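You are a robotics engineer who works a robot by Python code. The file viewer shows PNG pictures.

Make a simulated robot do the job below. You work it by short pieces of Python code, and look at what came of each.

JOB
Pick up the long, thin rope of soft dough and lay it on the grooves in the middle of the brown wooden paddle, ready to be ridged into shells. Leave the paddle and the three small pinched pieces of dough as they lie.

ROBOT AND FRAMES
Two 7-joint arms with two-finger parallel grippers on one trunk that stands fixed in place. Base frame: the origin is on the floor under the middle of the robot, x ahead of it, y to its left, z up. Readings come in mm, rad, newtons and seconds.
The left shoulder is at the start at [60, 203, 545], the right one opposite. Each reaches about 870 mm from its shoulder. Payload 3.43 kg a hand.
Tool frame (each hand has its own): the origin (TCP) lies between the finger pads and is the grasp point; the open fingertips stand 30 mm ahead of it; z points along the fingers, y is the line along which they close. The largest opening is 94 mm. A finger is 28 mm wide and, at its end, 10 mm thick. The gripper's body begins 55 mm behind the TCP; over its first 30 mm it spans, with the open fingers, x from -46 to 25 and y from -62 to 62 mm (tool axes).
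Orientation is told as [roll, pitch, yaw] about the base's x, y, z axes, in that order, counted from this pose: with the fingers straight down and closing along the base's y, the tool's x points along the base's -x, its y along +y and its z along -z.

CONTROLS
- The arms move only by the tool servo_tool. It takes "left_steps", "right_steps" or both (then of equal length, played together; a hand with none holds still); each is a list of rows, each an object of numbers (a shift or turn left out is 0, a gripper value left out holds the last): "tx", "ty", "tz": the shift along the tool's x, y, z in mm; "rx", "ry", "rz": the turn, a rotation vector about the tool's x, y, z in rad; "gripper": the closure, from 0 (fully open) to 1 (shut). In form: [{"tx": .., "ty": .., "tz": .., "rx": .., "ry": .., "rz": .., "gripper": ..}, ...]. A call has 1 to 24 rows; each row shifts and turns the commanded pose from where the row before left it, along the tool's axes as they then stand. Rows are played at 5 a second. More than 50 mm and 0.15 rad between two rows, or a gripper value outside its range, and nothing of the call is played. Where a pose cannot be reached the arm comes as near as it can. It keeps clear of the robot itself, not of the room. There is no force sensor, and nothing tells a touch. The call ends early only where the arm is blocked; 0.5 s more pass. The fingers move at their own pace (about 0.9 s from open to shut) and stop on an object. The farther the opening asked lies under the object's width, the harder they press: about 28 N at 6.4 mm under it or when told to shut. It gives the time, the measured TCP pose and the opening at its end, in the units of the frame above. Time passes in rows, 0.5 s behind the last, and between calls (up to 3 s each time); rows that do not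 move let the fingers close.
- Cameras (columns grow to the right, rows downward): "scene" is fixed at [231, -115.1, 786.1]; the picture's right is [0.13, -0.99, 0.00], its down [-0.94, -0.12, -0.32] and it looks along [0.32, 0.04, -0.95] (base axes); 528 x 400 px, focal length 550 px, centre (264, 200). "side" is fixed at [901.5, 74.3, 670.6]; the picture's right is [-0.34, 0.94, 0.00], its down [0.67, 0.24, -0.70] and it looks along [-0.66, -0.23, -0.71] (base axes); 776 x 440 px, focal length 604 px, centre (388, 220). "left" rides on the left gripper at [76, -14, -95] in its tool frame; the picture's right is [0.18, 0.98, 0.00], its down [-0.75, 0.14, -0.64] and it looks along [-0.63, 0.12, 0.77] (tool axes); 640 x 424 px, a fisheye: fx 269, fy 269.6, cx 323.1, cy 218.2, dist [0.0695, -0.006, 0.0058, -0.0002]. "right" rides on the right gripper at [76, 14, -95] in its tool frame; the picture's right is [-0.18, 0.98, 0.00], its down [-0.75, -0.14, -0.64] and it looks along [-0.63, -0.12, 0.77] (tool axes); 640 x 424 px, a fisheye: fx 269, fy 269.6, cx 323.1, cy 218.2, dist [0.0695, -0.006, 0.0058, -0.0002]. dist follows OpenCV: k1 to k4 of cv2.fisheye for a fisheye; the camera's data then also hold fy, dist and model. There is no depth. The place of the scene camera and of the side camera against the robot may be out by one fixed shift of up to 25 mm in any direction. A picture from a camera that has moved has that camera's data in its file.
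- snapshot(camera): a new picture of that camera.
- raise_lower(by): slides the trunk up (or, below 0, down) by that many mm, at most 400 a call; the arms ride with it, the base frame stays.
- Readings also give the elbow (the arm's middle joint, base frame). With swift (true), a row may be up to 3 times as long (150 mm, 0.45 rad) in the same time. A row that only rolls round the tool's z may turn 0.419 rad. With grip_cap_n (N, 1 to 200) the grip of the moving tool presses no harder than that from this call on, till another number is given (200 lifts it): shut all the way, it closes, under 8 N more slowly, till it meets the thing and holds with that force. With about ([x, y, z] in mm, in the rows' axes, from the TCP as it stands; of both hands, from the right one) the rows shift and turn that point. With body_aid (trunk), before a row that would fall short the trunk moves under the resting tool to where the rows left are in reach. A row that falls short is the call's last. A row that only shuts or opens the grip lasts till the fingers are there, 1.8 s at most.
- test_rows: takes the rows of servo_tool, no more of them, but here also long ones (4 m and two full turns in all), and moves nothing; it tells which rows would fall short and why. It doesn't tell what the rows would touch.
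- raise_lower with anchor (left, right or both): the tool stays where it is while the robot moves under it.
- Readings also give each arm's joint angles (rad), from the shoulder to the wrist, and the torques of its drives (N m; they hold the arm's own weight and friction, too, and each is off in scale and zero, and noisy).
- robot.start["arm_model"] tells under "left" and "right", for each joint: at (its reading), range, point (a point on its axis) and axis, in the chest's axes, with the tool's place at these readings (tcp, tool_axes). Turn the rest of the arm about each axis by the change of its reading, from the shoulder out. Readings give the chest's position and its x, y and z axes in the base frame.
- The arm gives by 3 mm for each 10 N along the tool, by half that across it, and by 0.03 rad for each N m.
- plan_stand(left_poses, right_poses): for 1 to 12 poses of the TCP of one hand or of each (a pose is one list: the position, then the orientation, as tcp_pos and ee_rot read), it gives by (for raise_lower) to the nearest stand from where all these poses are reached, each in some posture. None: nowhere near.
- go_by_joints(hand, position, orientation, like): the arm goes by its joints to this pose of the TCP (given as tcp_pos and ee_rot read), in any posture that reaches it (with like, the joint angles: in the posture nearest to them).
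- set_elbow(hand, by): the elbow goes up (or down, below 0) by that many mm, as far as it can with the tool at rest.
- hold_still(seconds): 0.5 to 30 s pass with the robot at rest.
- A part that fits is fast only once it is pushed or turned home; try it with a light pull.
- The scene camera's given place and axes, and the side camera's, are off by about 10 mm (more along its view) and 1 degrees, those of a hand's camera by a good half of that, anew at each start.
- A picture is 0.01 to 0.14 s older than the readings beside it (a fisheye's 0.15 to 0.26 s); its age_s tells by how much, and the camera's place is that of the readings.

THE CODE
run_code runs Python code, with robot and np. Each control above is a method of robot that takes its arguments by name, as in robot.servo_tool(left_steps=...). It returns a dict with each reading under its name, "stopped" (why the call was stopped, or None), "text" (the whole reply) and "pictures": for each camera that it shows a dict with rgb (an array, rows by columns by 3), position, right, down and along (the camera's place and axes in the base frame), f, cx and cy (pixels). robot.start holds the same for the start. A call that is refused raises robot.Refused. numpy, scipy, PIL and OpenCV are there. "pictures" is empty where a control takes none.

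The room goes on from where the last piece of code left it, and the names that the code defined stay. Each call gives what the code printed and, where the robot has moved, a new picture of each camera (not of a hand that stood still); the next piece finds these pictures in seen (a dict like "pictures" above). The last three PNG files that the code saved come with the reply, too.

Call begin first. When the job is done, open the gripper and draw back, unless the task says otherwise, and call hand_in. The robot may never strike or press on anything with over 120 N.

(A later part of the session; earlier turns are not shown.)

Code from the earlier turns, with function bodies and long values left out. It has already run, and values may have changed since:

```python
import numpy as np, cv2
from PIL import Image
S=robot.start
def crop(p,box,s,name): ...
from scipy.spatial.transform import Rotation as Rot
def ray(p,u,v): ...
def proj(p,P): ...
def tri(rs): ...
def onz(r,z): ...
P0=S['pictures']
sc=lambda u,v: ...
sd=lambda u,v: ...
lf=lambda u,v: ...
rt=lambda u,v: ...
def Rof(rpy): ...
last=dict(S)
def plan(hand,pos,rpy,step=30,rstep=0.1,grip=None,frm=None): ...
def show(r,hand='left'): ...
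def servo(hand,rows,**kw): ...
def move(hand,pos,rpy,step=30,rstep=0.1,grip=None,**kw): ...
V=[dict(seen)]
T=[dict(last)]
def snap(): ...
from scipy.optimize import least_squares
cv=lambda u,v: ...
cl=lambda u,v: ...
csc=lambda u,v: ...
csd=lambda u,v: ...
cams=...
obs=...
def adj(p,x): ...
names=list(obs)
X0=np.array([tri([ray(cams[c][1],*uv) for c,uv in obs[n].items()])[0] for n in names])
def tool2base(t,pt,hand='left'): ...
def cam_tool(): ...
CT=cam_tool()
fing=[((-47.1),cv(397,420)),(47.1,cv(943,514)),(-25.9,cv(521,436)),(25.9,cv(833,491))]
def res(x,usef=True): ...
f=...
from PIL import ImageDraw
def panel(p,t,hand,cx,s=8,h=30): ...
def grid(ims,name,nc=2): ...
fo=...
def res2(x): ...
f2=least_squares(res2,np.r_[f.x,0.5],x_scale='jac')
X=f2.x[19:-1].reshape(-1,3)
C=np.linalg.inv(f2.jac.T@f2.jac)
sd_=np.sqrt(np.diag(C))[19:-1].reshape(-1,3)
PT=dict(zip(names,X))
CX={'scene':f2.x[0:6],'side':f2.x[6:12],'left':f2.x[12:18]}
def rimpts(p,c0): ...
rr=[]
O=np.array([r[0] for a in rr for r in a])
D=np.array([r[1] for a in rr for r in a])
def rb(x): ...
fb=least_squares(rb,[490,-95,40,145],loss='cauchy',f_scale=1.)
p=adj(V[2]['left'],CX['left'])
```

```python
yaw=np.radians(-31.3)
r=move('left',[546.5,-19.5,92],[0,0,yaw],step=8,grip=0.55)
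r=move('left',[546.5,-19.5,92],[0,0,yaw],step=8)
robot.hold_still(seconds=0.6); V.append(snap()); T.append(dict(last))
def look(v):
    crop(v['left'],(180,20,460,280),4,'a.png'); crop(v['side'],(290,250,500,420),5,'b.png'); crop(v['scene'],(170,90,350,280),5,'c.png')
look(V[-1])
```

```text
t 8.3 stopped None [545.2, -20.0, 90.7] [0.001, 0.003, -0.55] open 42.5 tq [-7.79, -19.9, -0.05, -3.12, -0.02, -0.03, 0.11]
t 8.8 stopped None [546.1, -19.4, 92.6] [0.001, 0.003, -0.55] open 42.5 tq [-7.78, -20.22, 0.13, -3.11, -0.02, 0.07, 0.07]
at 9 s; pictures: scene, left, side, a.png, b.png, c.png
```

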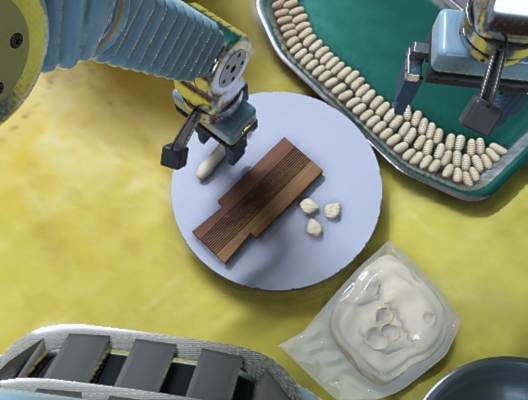

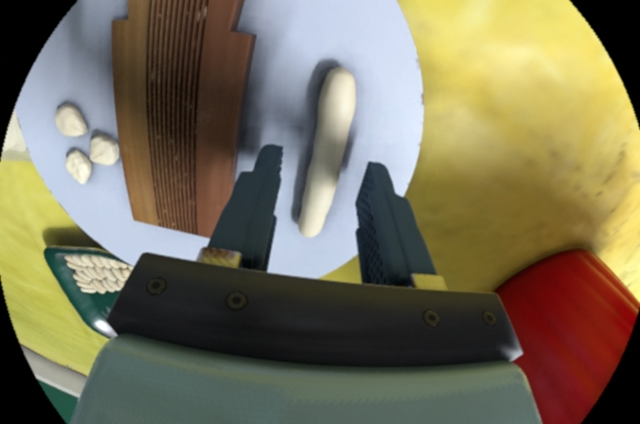

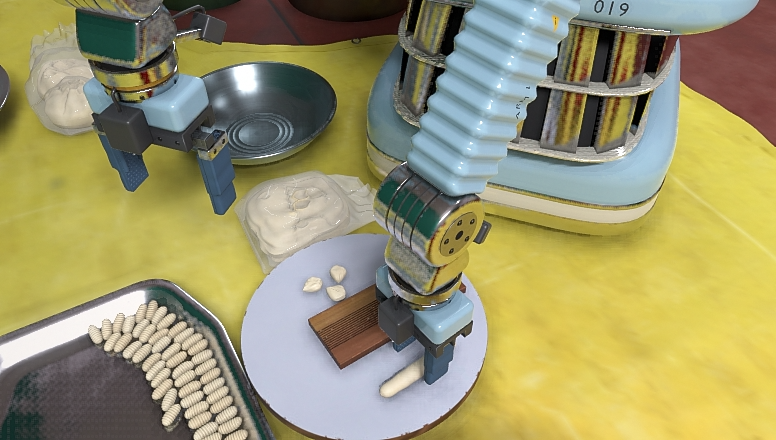

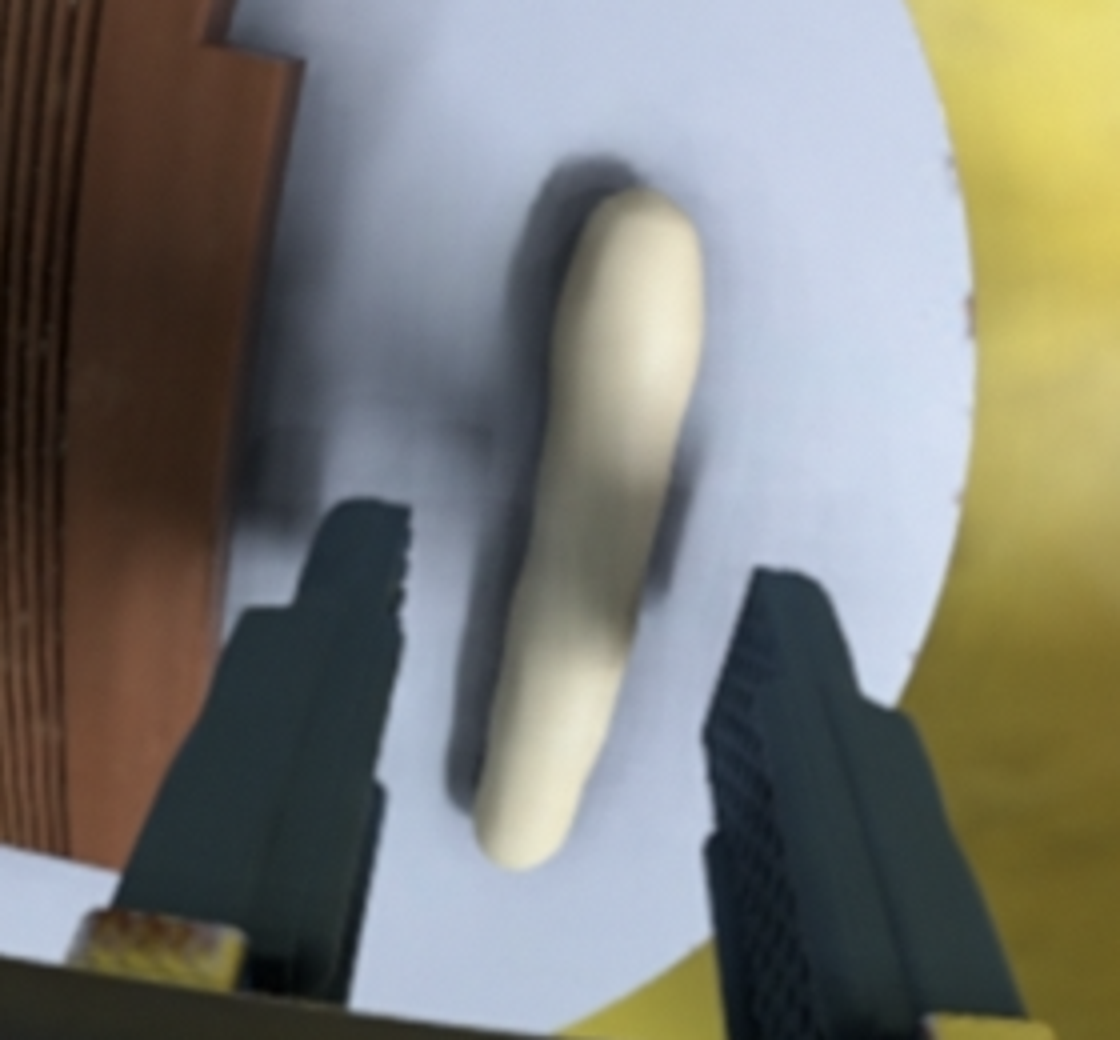

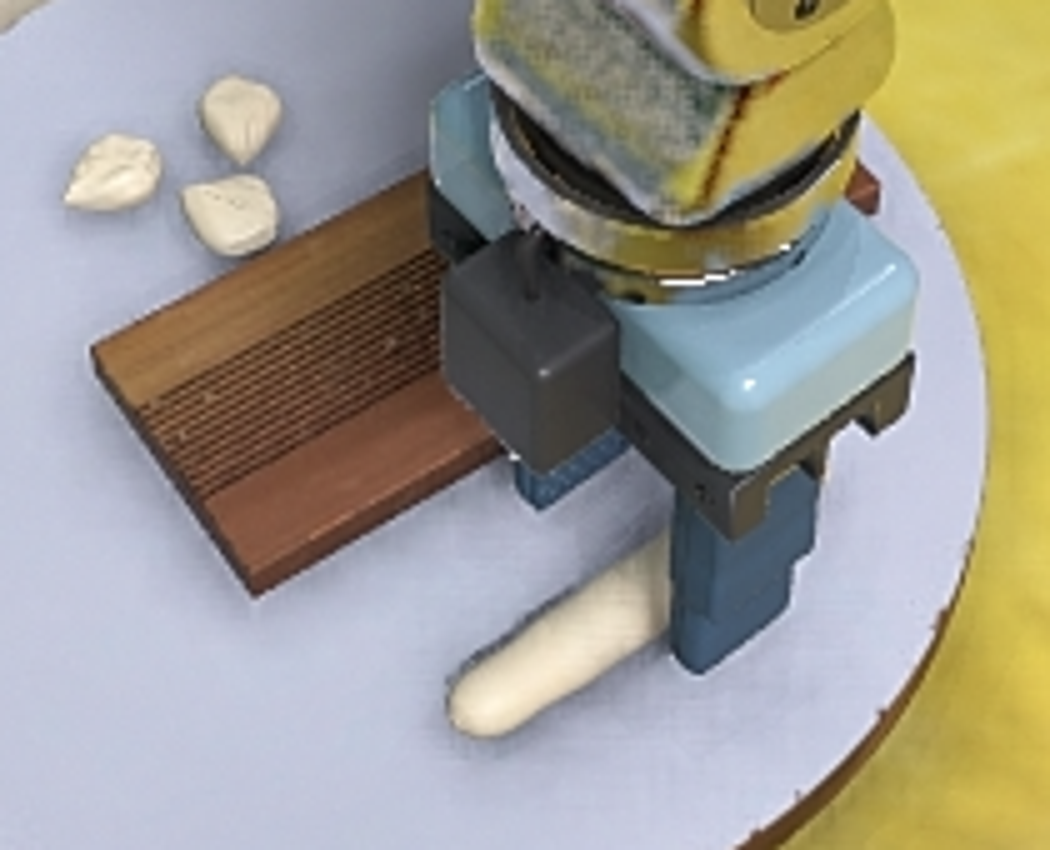

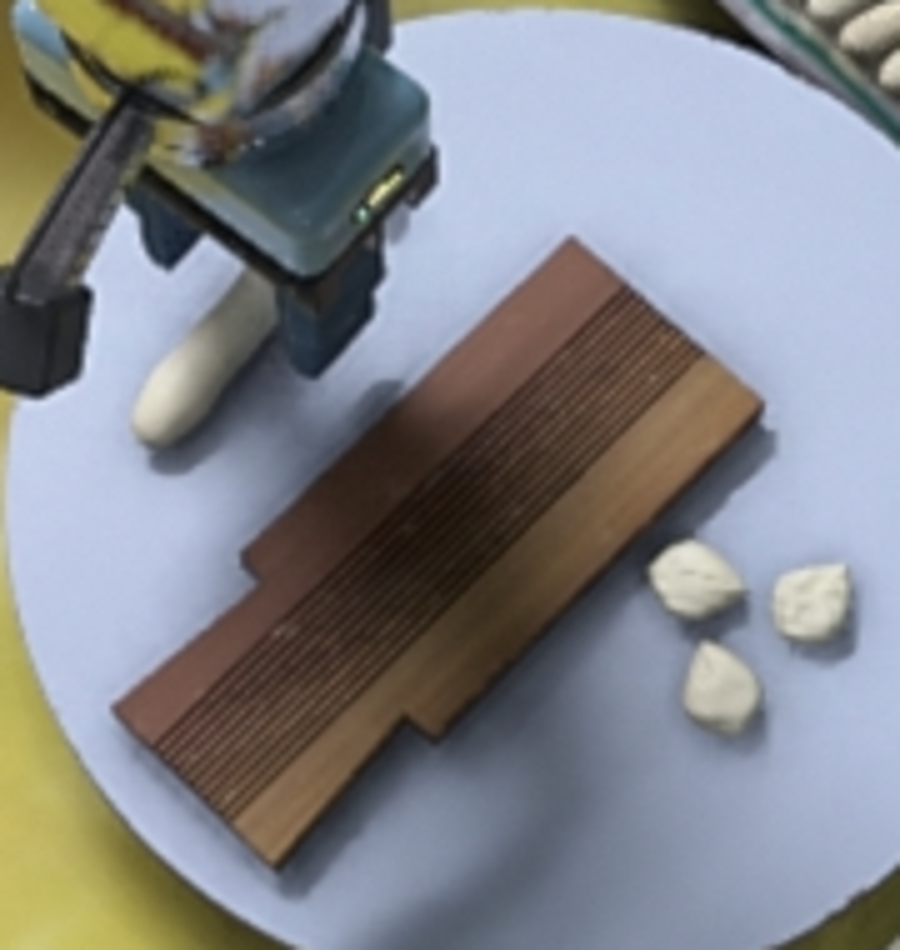

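```python
def base2tool(t,P,hand='left'): return Rof(t[hand+'_ee_rot']).T@(np.array(P)-t[hand+'_tcp_pos'])
c4=lambda u,v:(180+u/4-.5,20+v/4-.5)
p=adj(V[-1]['left'],CX['left'])
for (a,b,v) in [(580,702,245),(553,699,350),(540,670,470),(518,641,590),(497,612,710),(477,577,815)]:
    pa=onz(ray(p,*c4(a,v)),48);pb=onz(ray(p,*c4(b,v)),48); print(base2tool(last,(pa+pb)/2).round(1),np.linalg.norm(pa-pb).round(1))
# notch on the board's rim
print('rim mark',tri([ray(p,*c4(971,322)),ray(adj(V[2]['left'],CX['left']),*cv(908,262)),ray(adj(V[0]['left'],CX['left']),*cv(863,219)),ray(adj(V[-1]['side'],CX['side']),290+942/5,250+620/5)]))
r=move('left',[546.5,-19.3,75.5],[0,0,yaw],step=3)
robot.hold_still(seconds=0.6); V.append(snap()); T.append(dict(last)); look(V[-1])
```

```text
[48.5  1.1 44.7] 15.0
[34.8  2.1 44.7] 18.8
[17.7  2.8 44.7] 17.7
[-1.4  2.9 44.6] 17.9
[-23.2   3.1  44.5] 18.1
[-45.6   2.4  44.5] 17.0
rim mark (array([529.959,  44.962,  40.349]), [1.9, 0.7, 2.0, 0.6])
t 11.1 stopped None [546.8, -21.5, 76.3] [-0.001, -0.009, -0.542] open 42.5 tq [-7.24, -19.46, 0.01, -3.71, -0.03, 0.07, 0.08]
at 12 s; pictures: scene, left, side, a.png, b.png, c.png
```

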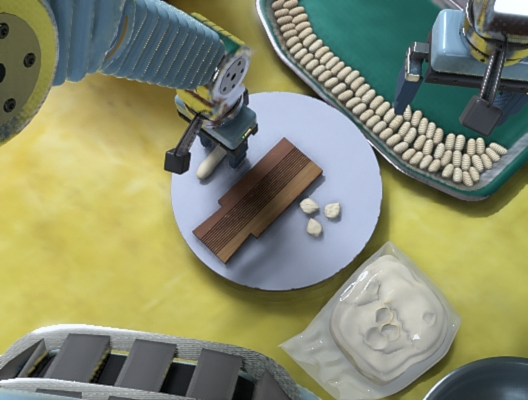

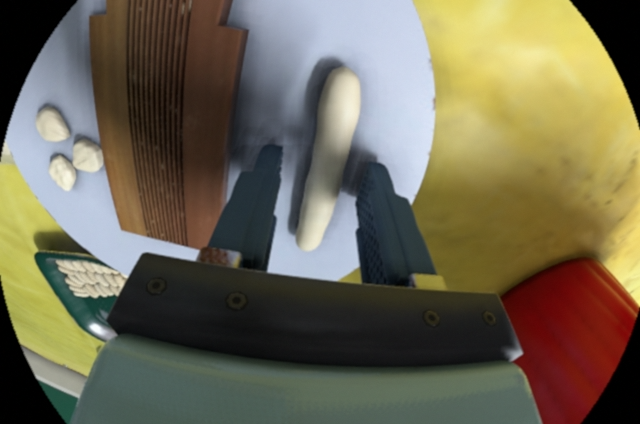

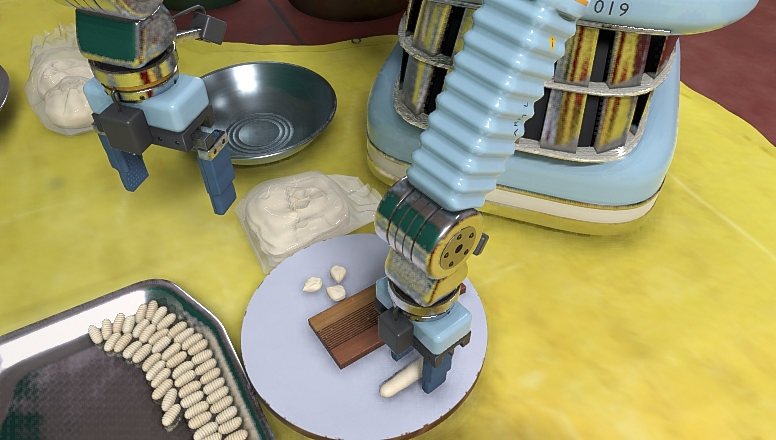

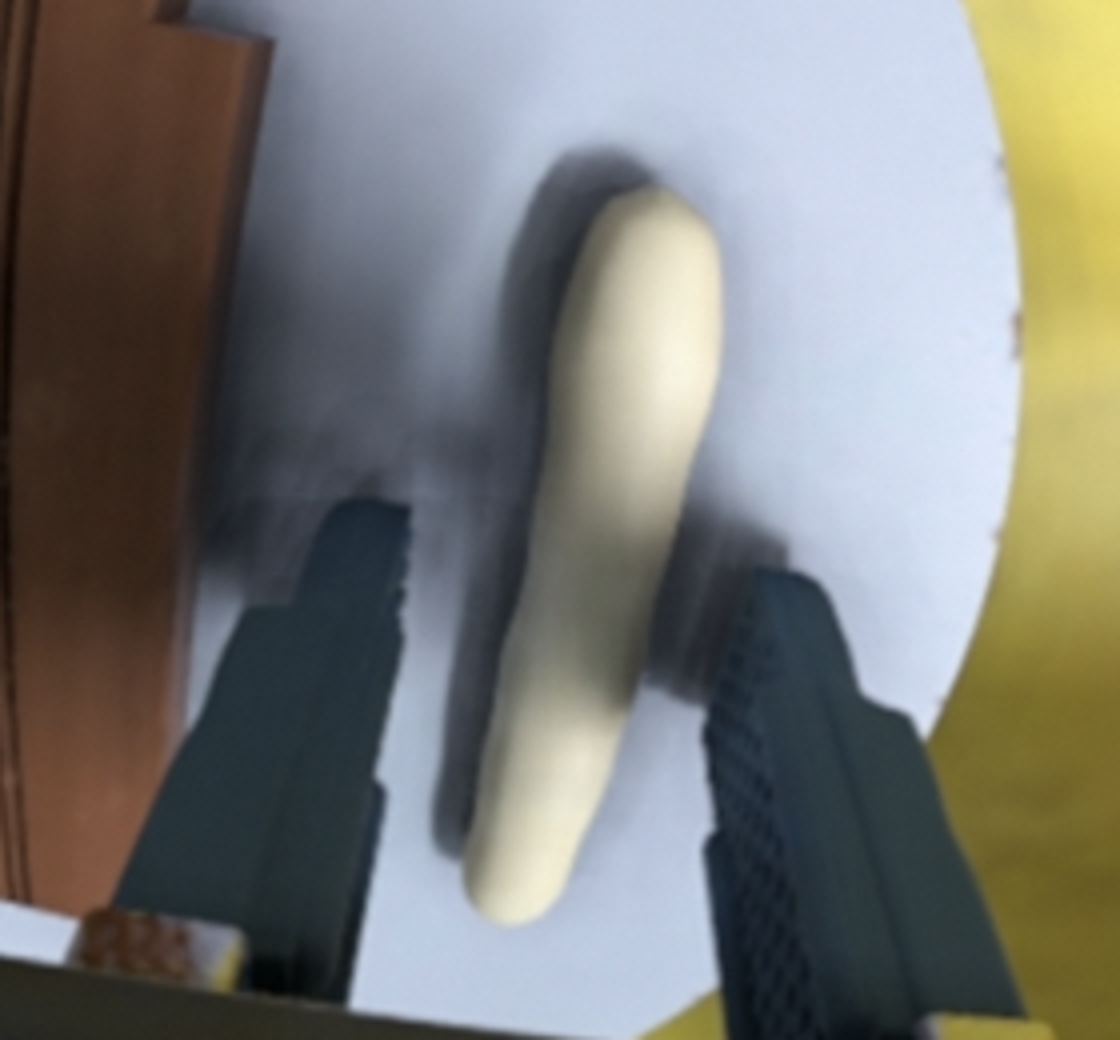

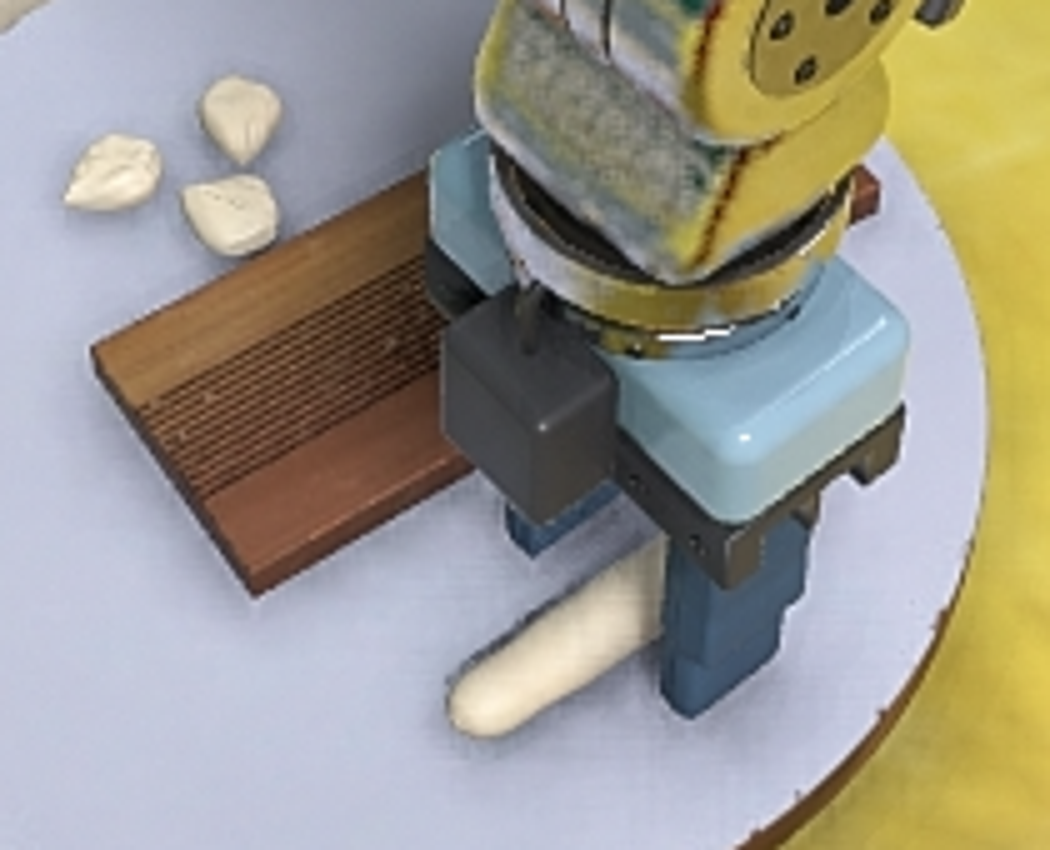

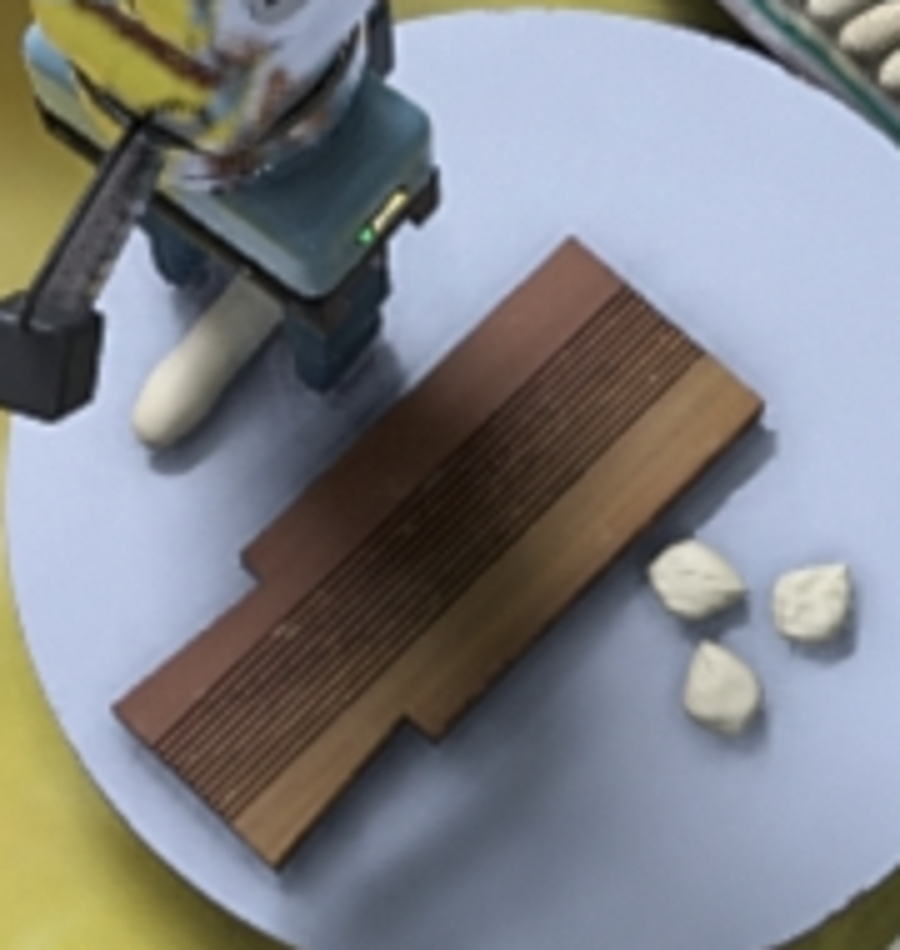

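```python
CTa=adj(CT,CX['left'])
def tool_on(uv,z):
    o,d=ray(CTa,*uv); return o+d*(z-o[2])/d[2]
print('fingers',tool_on(c4(410,508),30),tool_on(c4(757,568),30))
ys=[]
for (a,b,v) in [(580,718,250),(550,718,370),(537,688,490),(512,652,620),(489,622,730),(464,572,865)]:
    pa=tool_on(c4(a,v),28);pb=tool_on(c4(b,v),28); print(((pa+pb)/2).round(1),np.linalg.norm(pa-pb).round(1)); ys.append((pa+pb)[1]/2)
dy=float(np.mean(ys[2:4])); print(dy)
r=servo('left',[dict(ty=dy/2,tz=1.0),dict(ty=dy/2,tz=1.0),dict(tz=1.0),{'tz':0}])
robot.hold_still(seconds=0.5); V.append(snap()); T.append(dict(last)); 
crop(V[-1]['left'],(180,20,460,280),4,'a.png')
```

```text
fingers [ 13.606 -22.336  30.   ] [13.517 22.141 30.   ]
[50.3 -0.4 28. ] 14.8
[36.5  0.9 28. ] 19.0
[21.4  1.6 28. ] 18.1
[ 2.7  1.4 28. ] 18.1
[-15.5   1.1  28. ] 18.5
[-42.3  -0.1  28. ] 16.8
1.4834111949033708
t 12.8 stopped None [549.3, -19.8, 74.1] [-0.001, -0.009, -0.542] open 42.5 tq [-7.22, -19.76, 0.26, -3.66, -0.03, 0.13, 0.03]
at 13 s; pictures: scene, left, side, a.png
```

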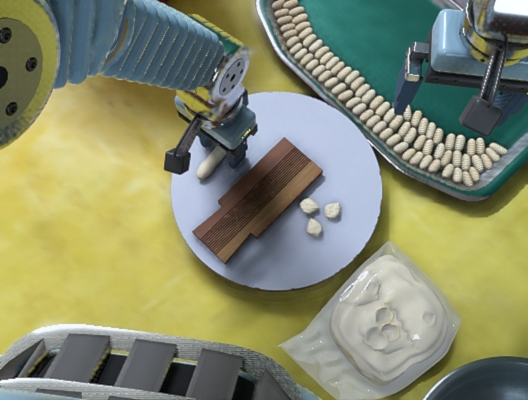

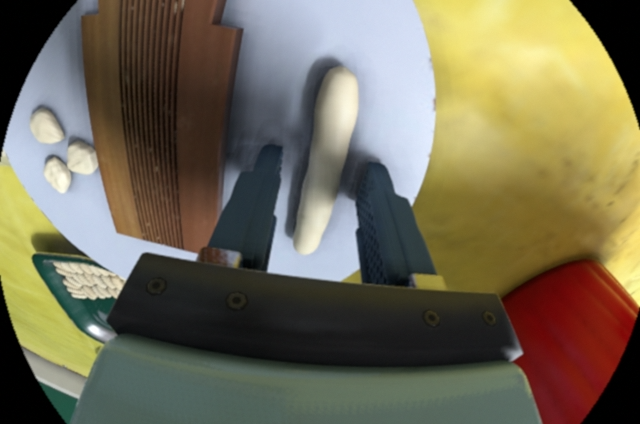

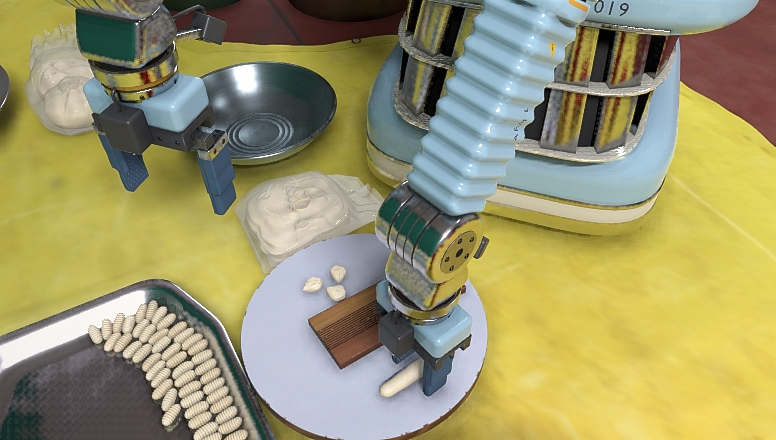

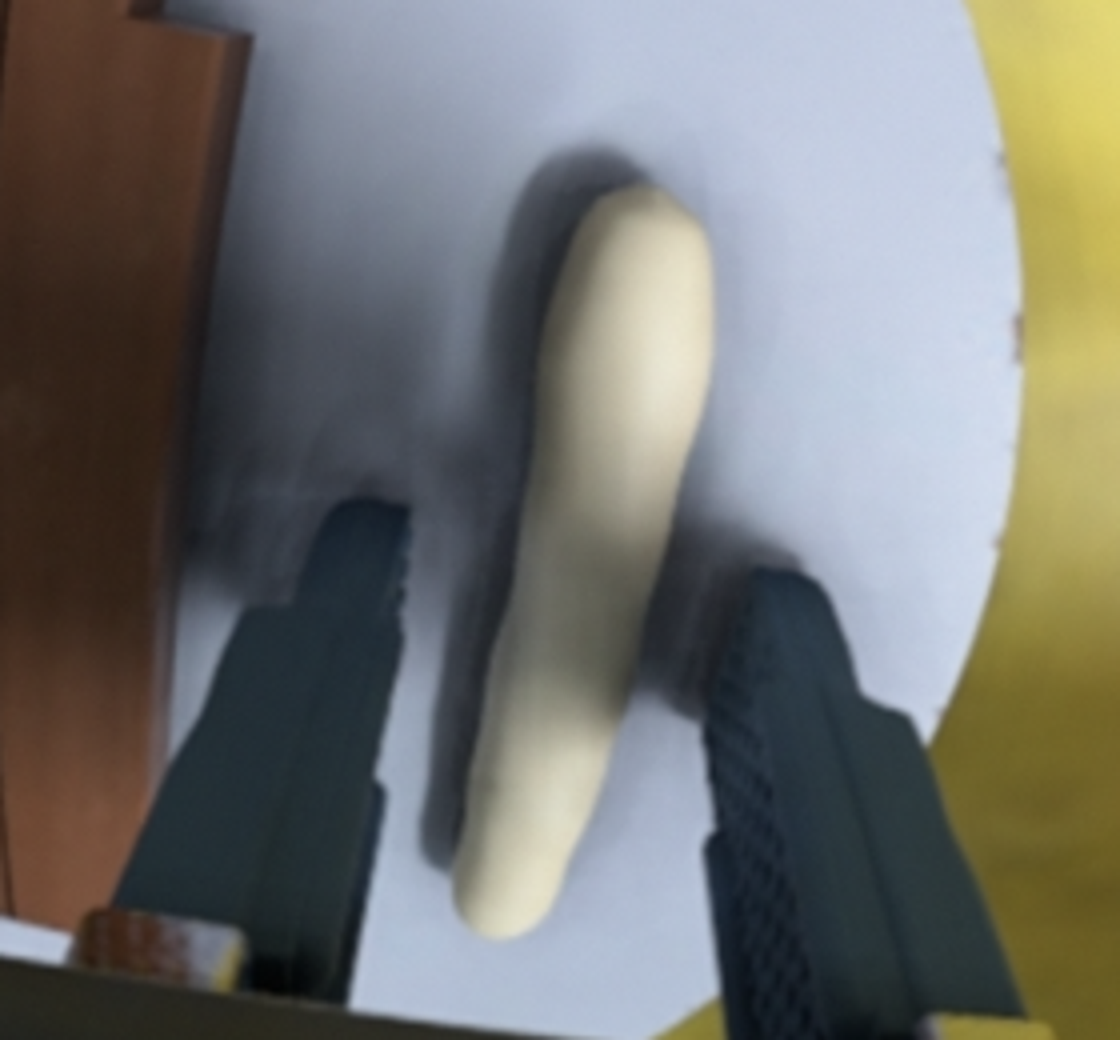

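```python
g=lambda mm:float(1-mm/94.)
r=servo('left',[dict(gripper=g(w)) for w in (34,26,21,17,13,13)],grip_cap_n=4)
r=robot.hold_still(seconds=0.8); last.update(r); show(r)
V.append(snap()); T.append(dict(last)); look(V[-1]); GRASP=dict(last)
```

```text
t 16.6 stopped None [549.8, -19.7, 73.1] [0.0, -0.001, -0.542] open 12.9 tq [-7.42, -19.89, 0.08, -3.21, -0.01, 0.04, 0.06]
t 17.4 stopped None [549.8, -19.6, 73.0] [0.0, -0.001, -0.542] open 12.9 tq [-7.41, -19.79, 0.07, -3.31, -0.01, 0.05, 0.08]
at 17 s; pictures: scene, left, side, a.png, b.png, c.png
```

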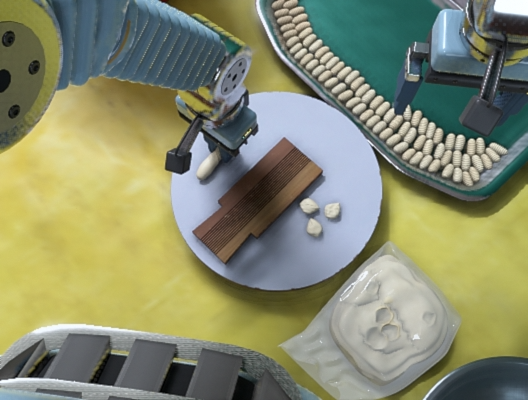

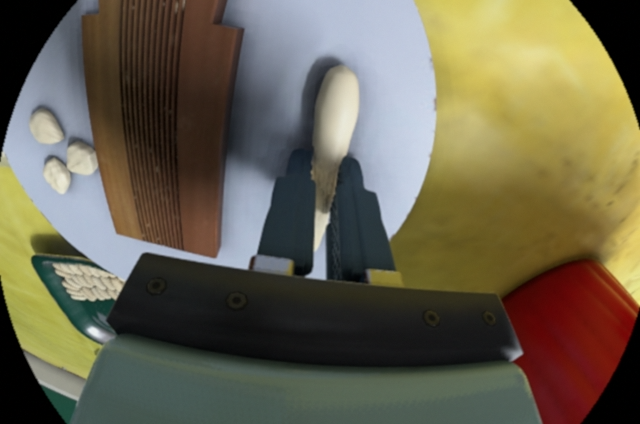

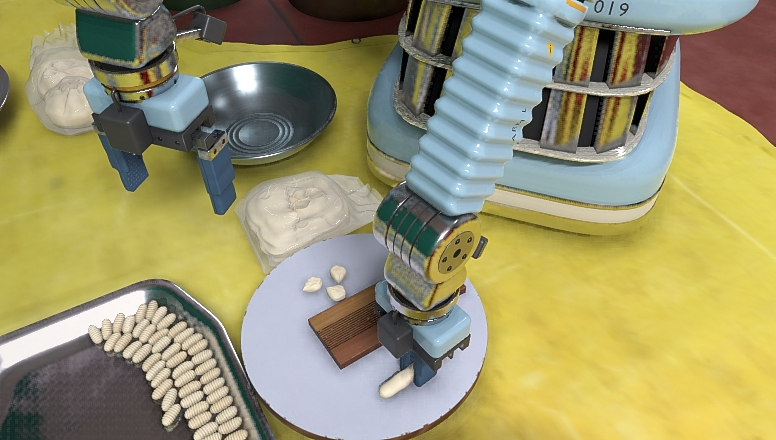

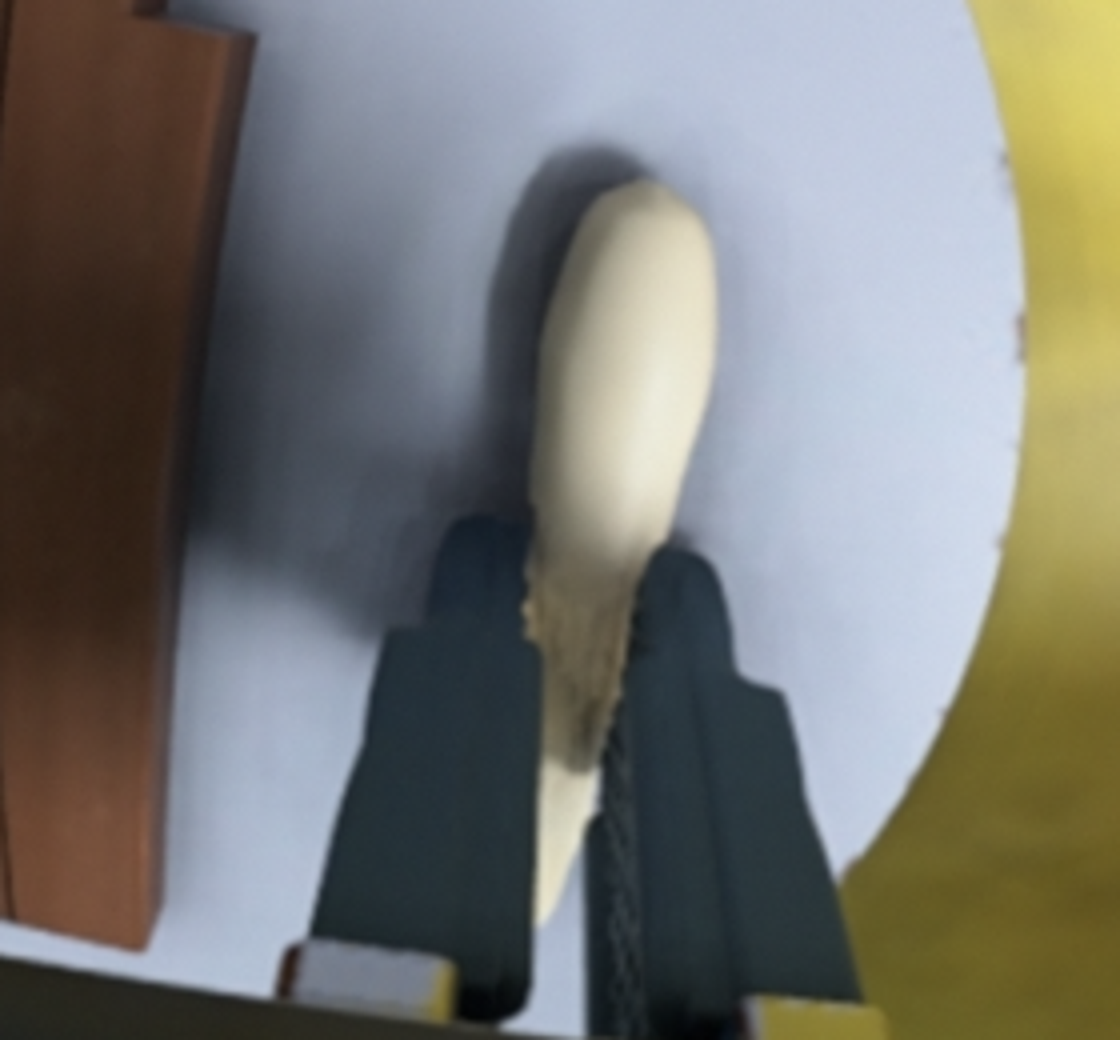

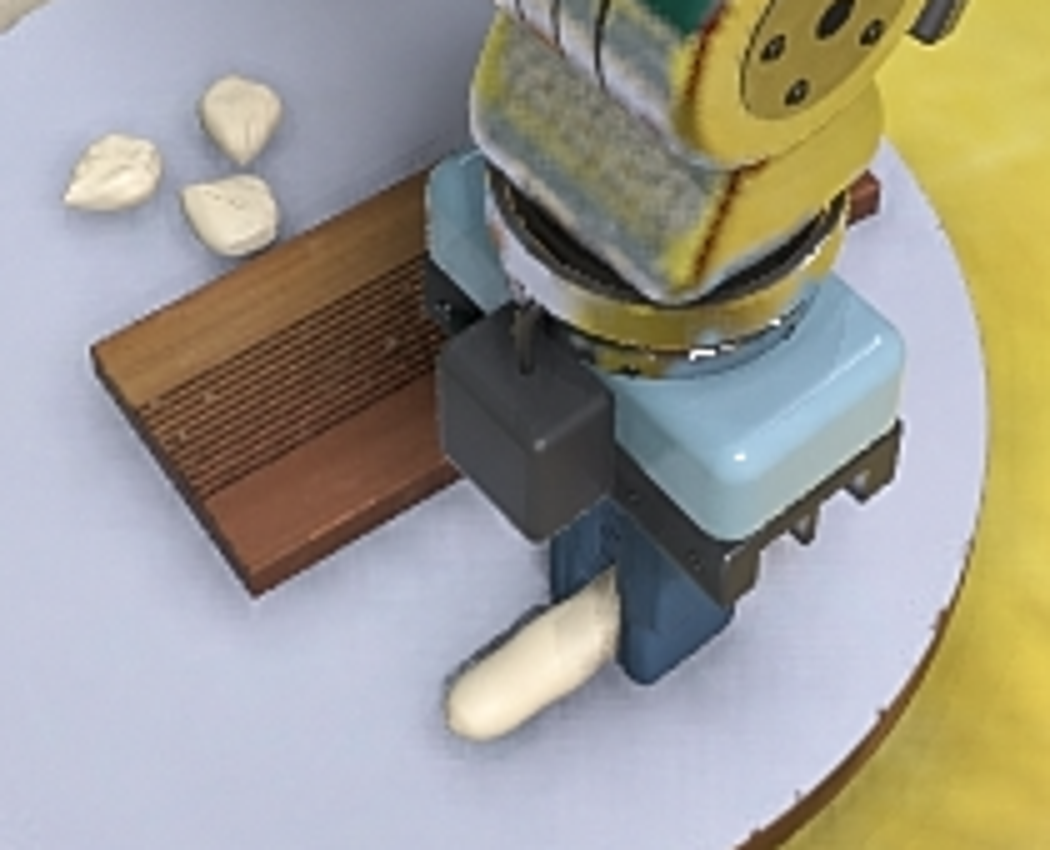

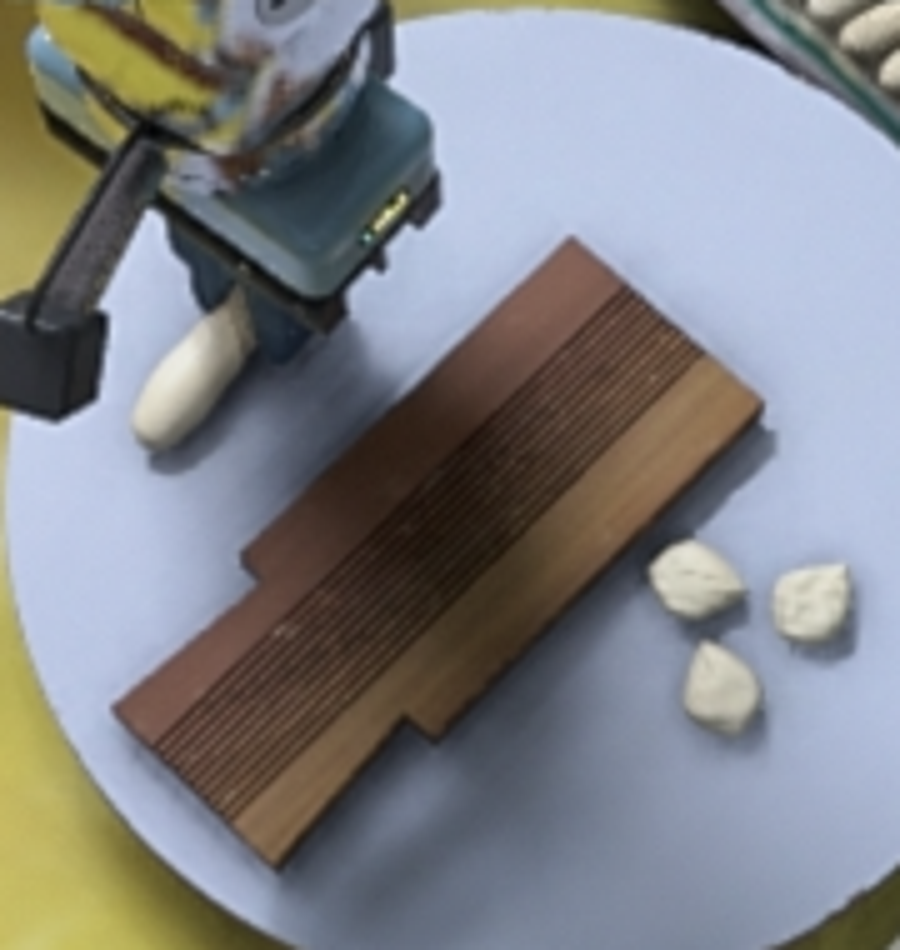

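```python
r=servo('left',[dict(tz=-t) for t in (2,3,4,5,5,5,4,2)])
V.append(snap()); T.append(dict(last)); look(V[-1])
```

```text
t 19.3 stopped None [548.1, -18.6, 102.7] [0.0, -0.001, -0.542] open 12.9 tq [-7.07, -20.47, 0.04, -3.61, -0.03, 0.15, 0.03]
at 19 s; pictures: scene, left, side, a.png, b.png, c.png
```

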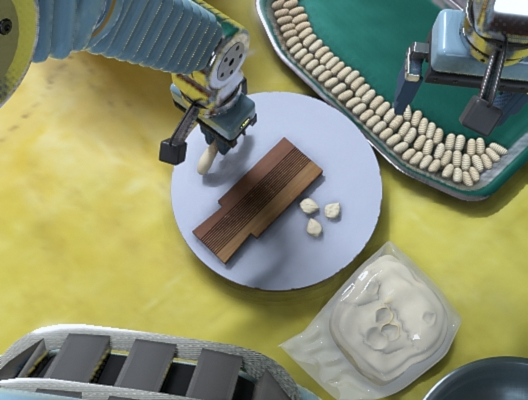

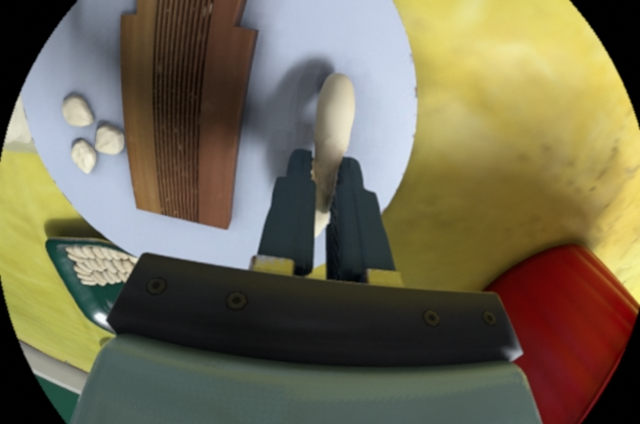

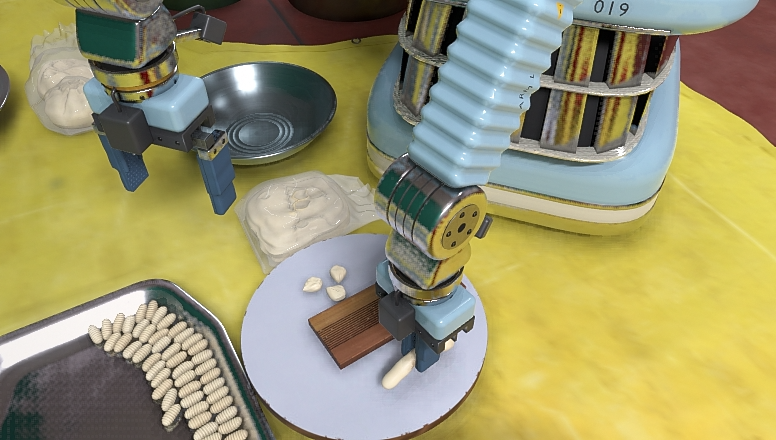

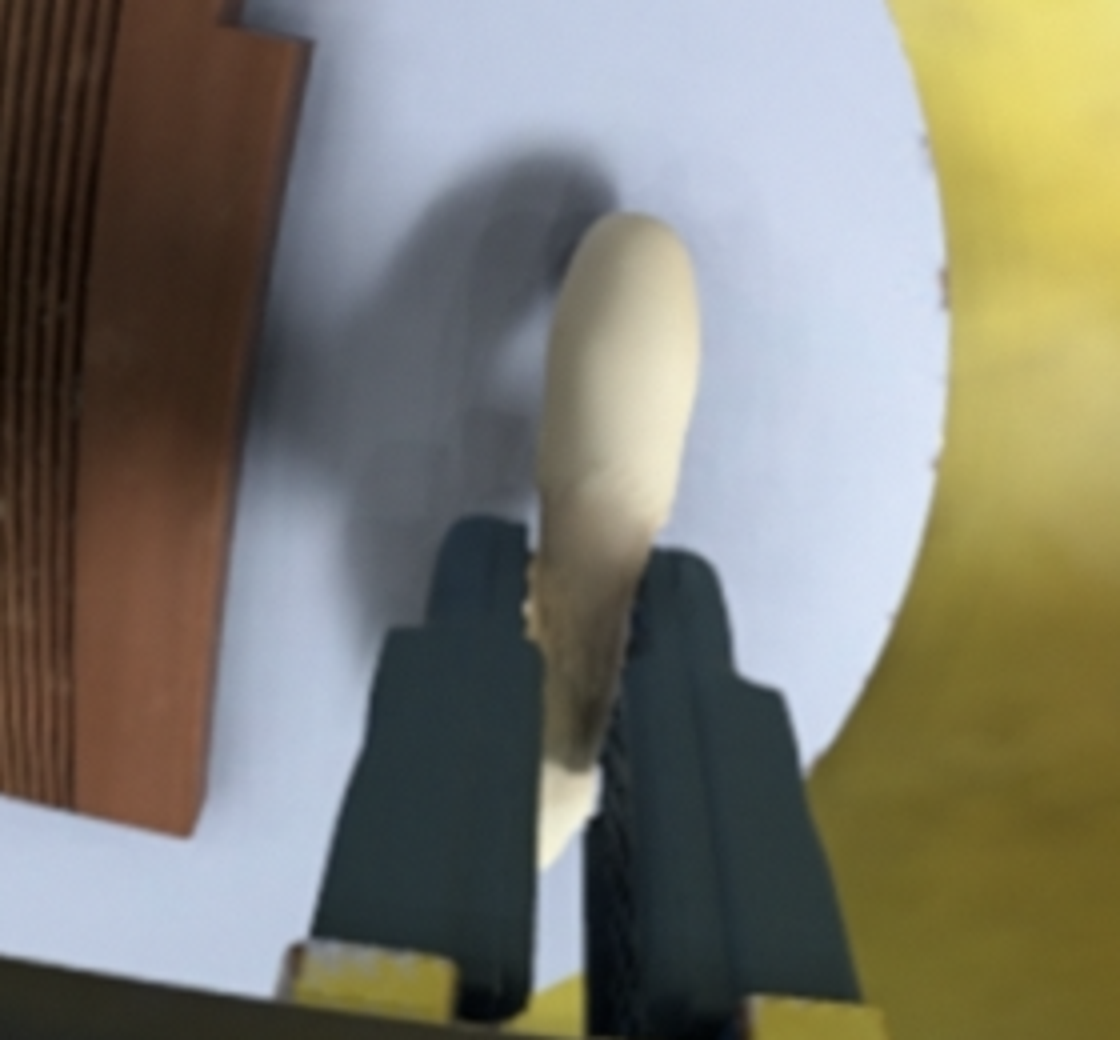

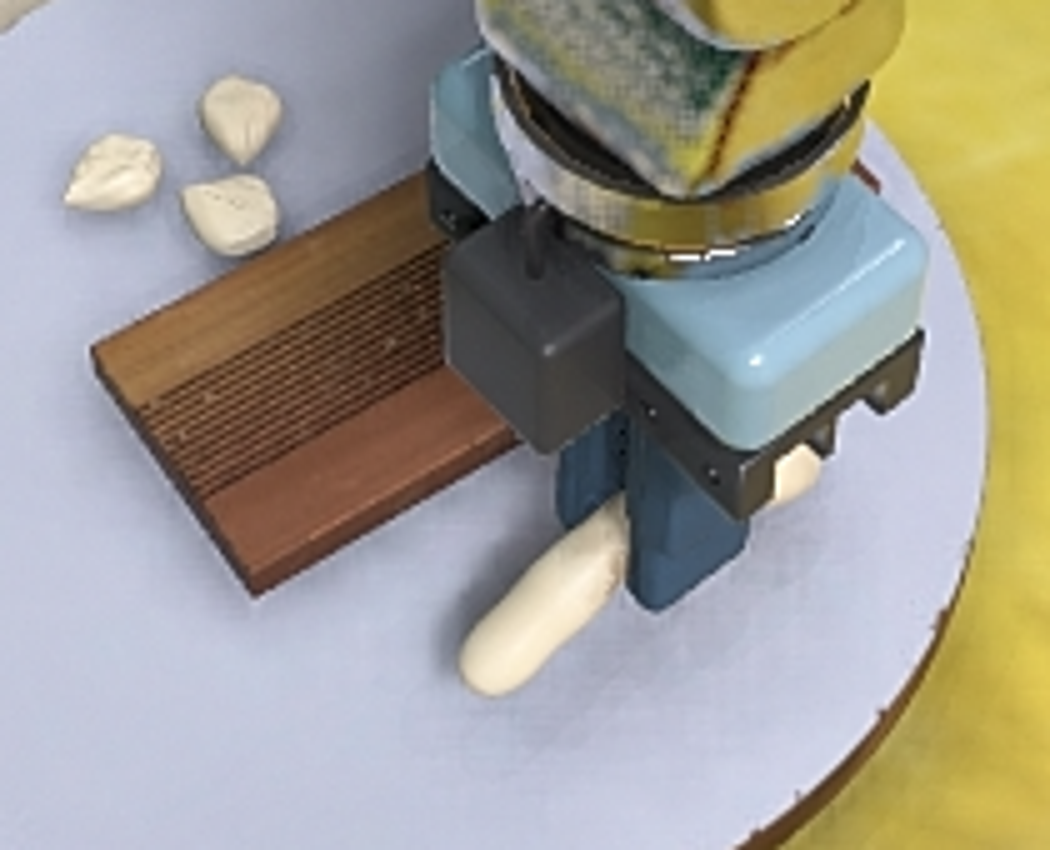

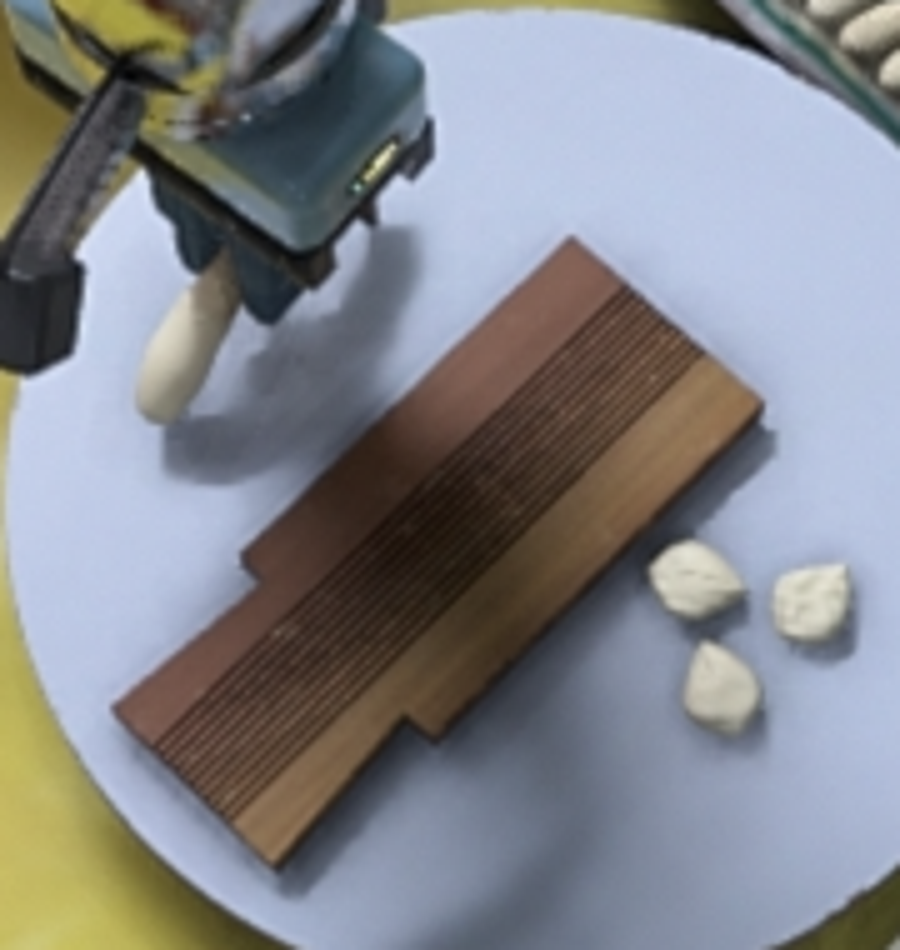

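```python
e1=(PT['A']+PT['B'])/2; e0=(PT['C']+PT['D'])/2; u=(e1-e0)[:2]; L=np.linalg.norm(u); u/=L; nrm=np.array([-u[1],u[0]])
pc=((e0+e1)/2)[:2]; pyaw=np.arctan2(u[1],u[0]); tgt=pc+u*10
print(pc,np.degrees(pyaw),tgt,L)
p0=np.array(last['left_tcp_pos']); up=[p0[0],p0[1],126]
rows=plan('left',up,last['left_ee_rot'],step=6)
rows+=plan('left',[*tgt,126],[0,0,pyaw],step=9,frm=(up,last['left_ee_rot']))
rows+=plan('left',[*tgt,116],[0,0,pyaw],step=4,frm=([*tgt,126],[0,0,pyaw]))
print(len(rows)); r=servo('left',rows)
V.append(snap()); T.append(dict(last))
def look(v):
    crop(v['left'],(180,20,460,280),4,'a.png'); crop(v['side'],(290,230,500,400),5,'b.png'); crop(v['scene'],(170,100,350,280),5,'c.png')
look(V[-1])
```

```text
[477.828 -78.739] -36.63869183751035 [485.852 -84.707] 188.59833716586033
18
t 23.4 stopped None [485.7, -85.1, 115.6] [0.0, -0.003, -0.637] open 12.8 tq [-6.94, -19.69, -0.18, -2.85, 0.02, -0.02, 0.12]
at 23 s; pictures: scene, left, side, a.png, b.png, c.png
```

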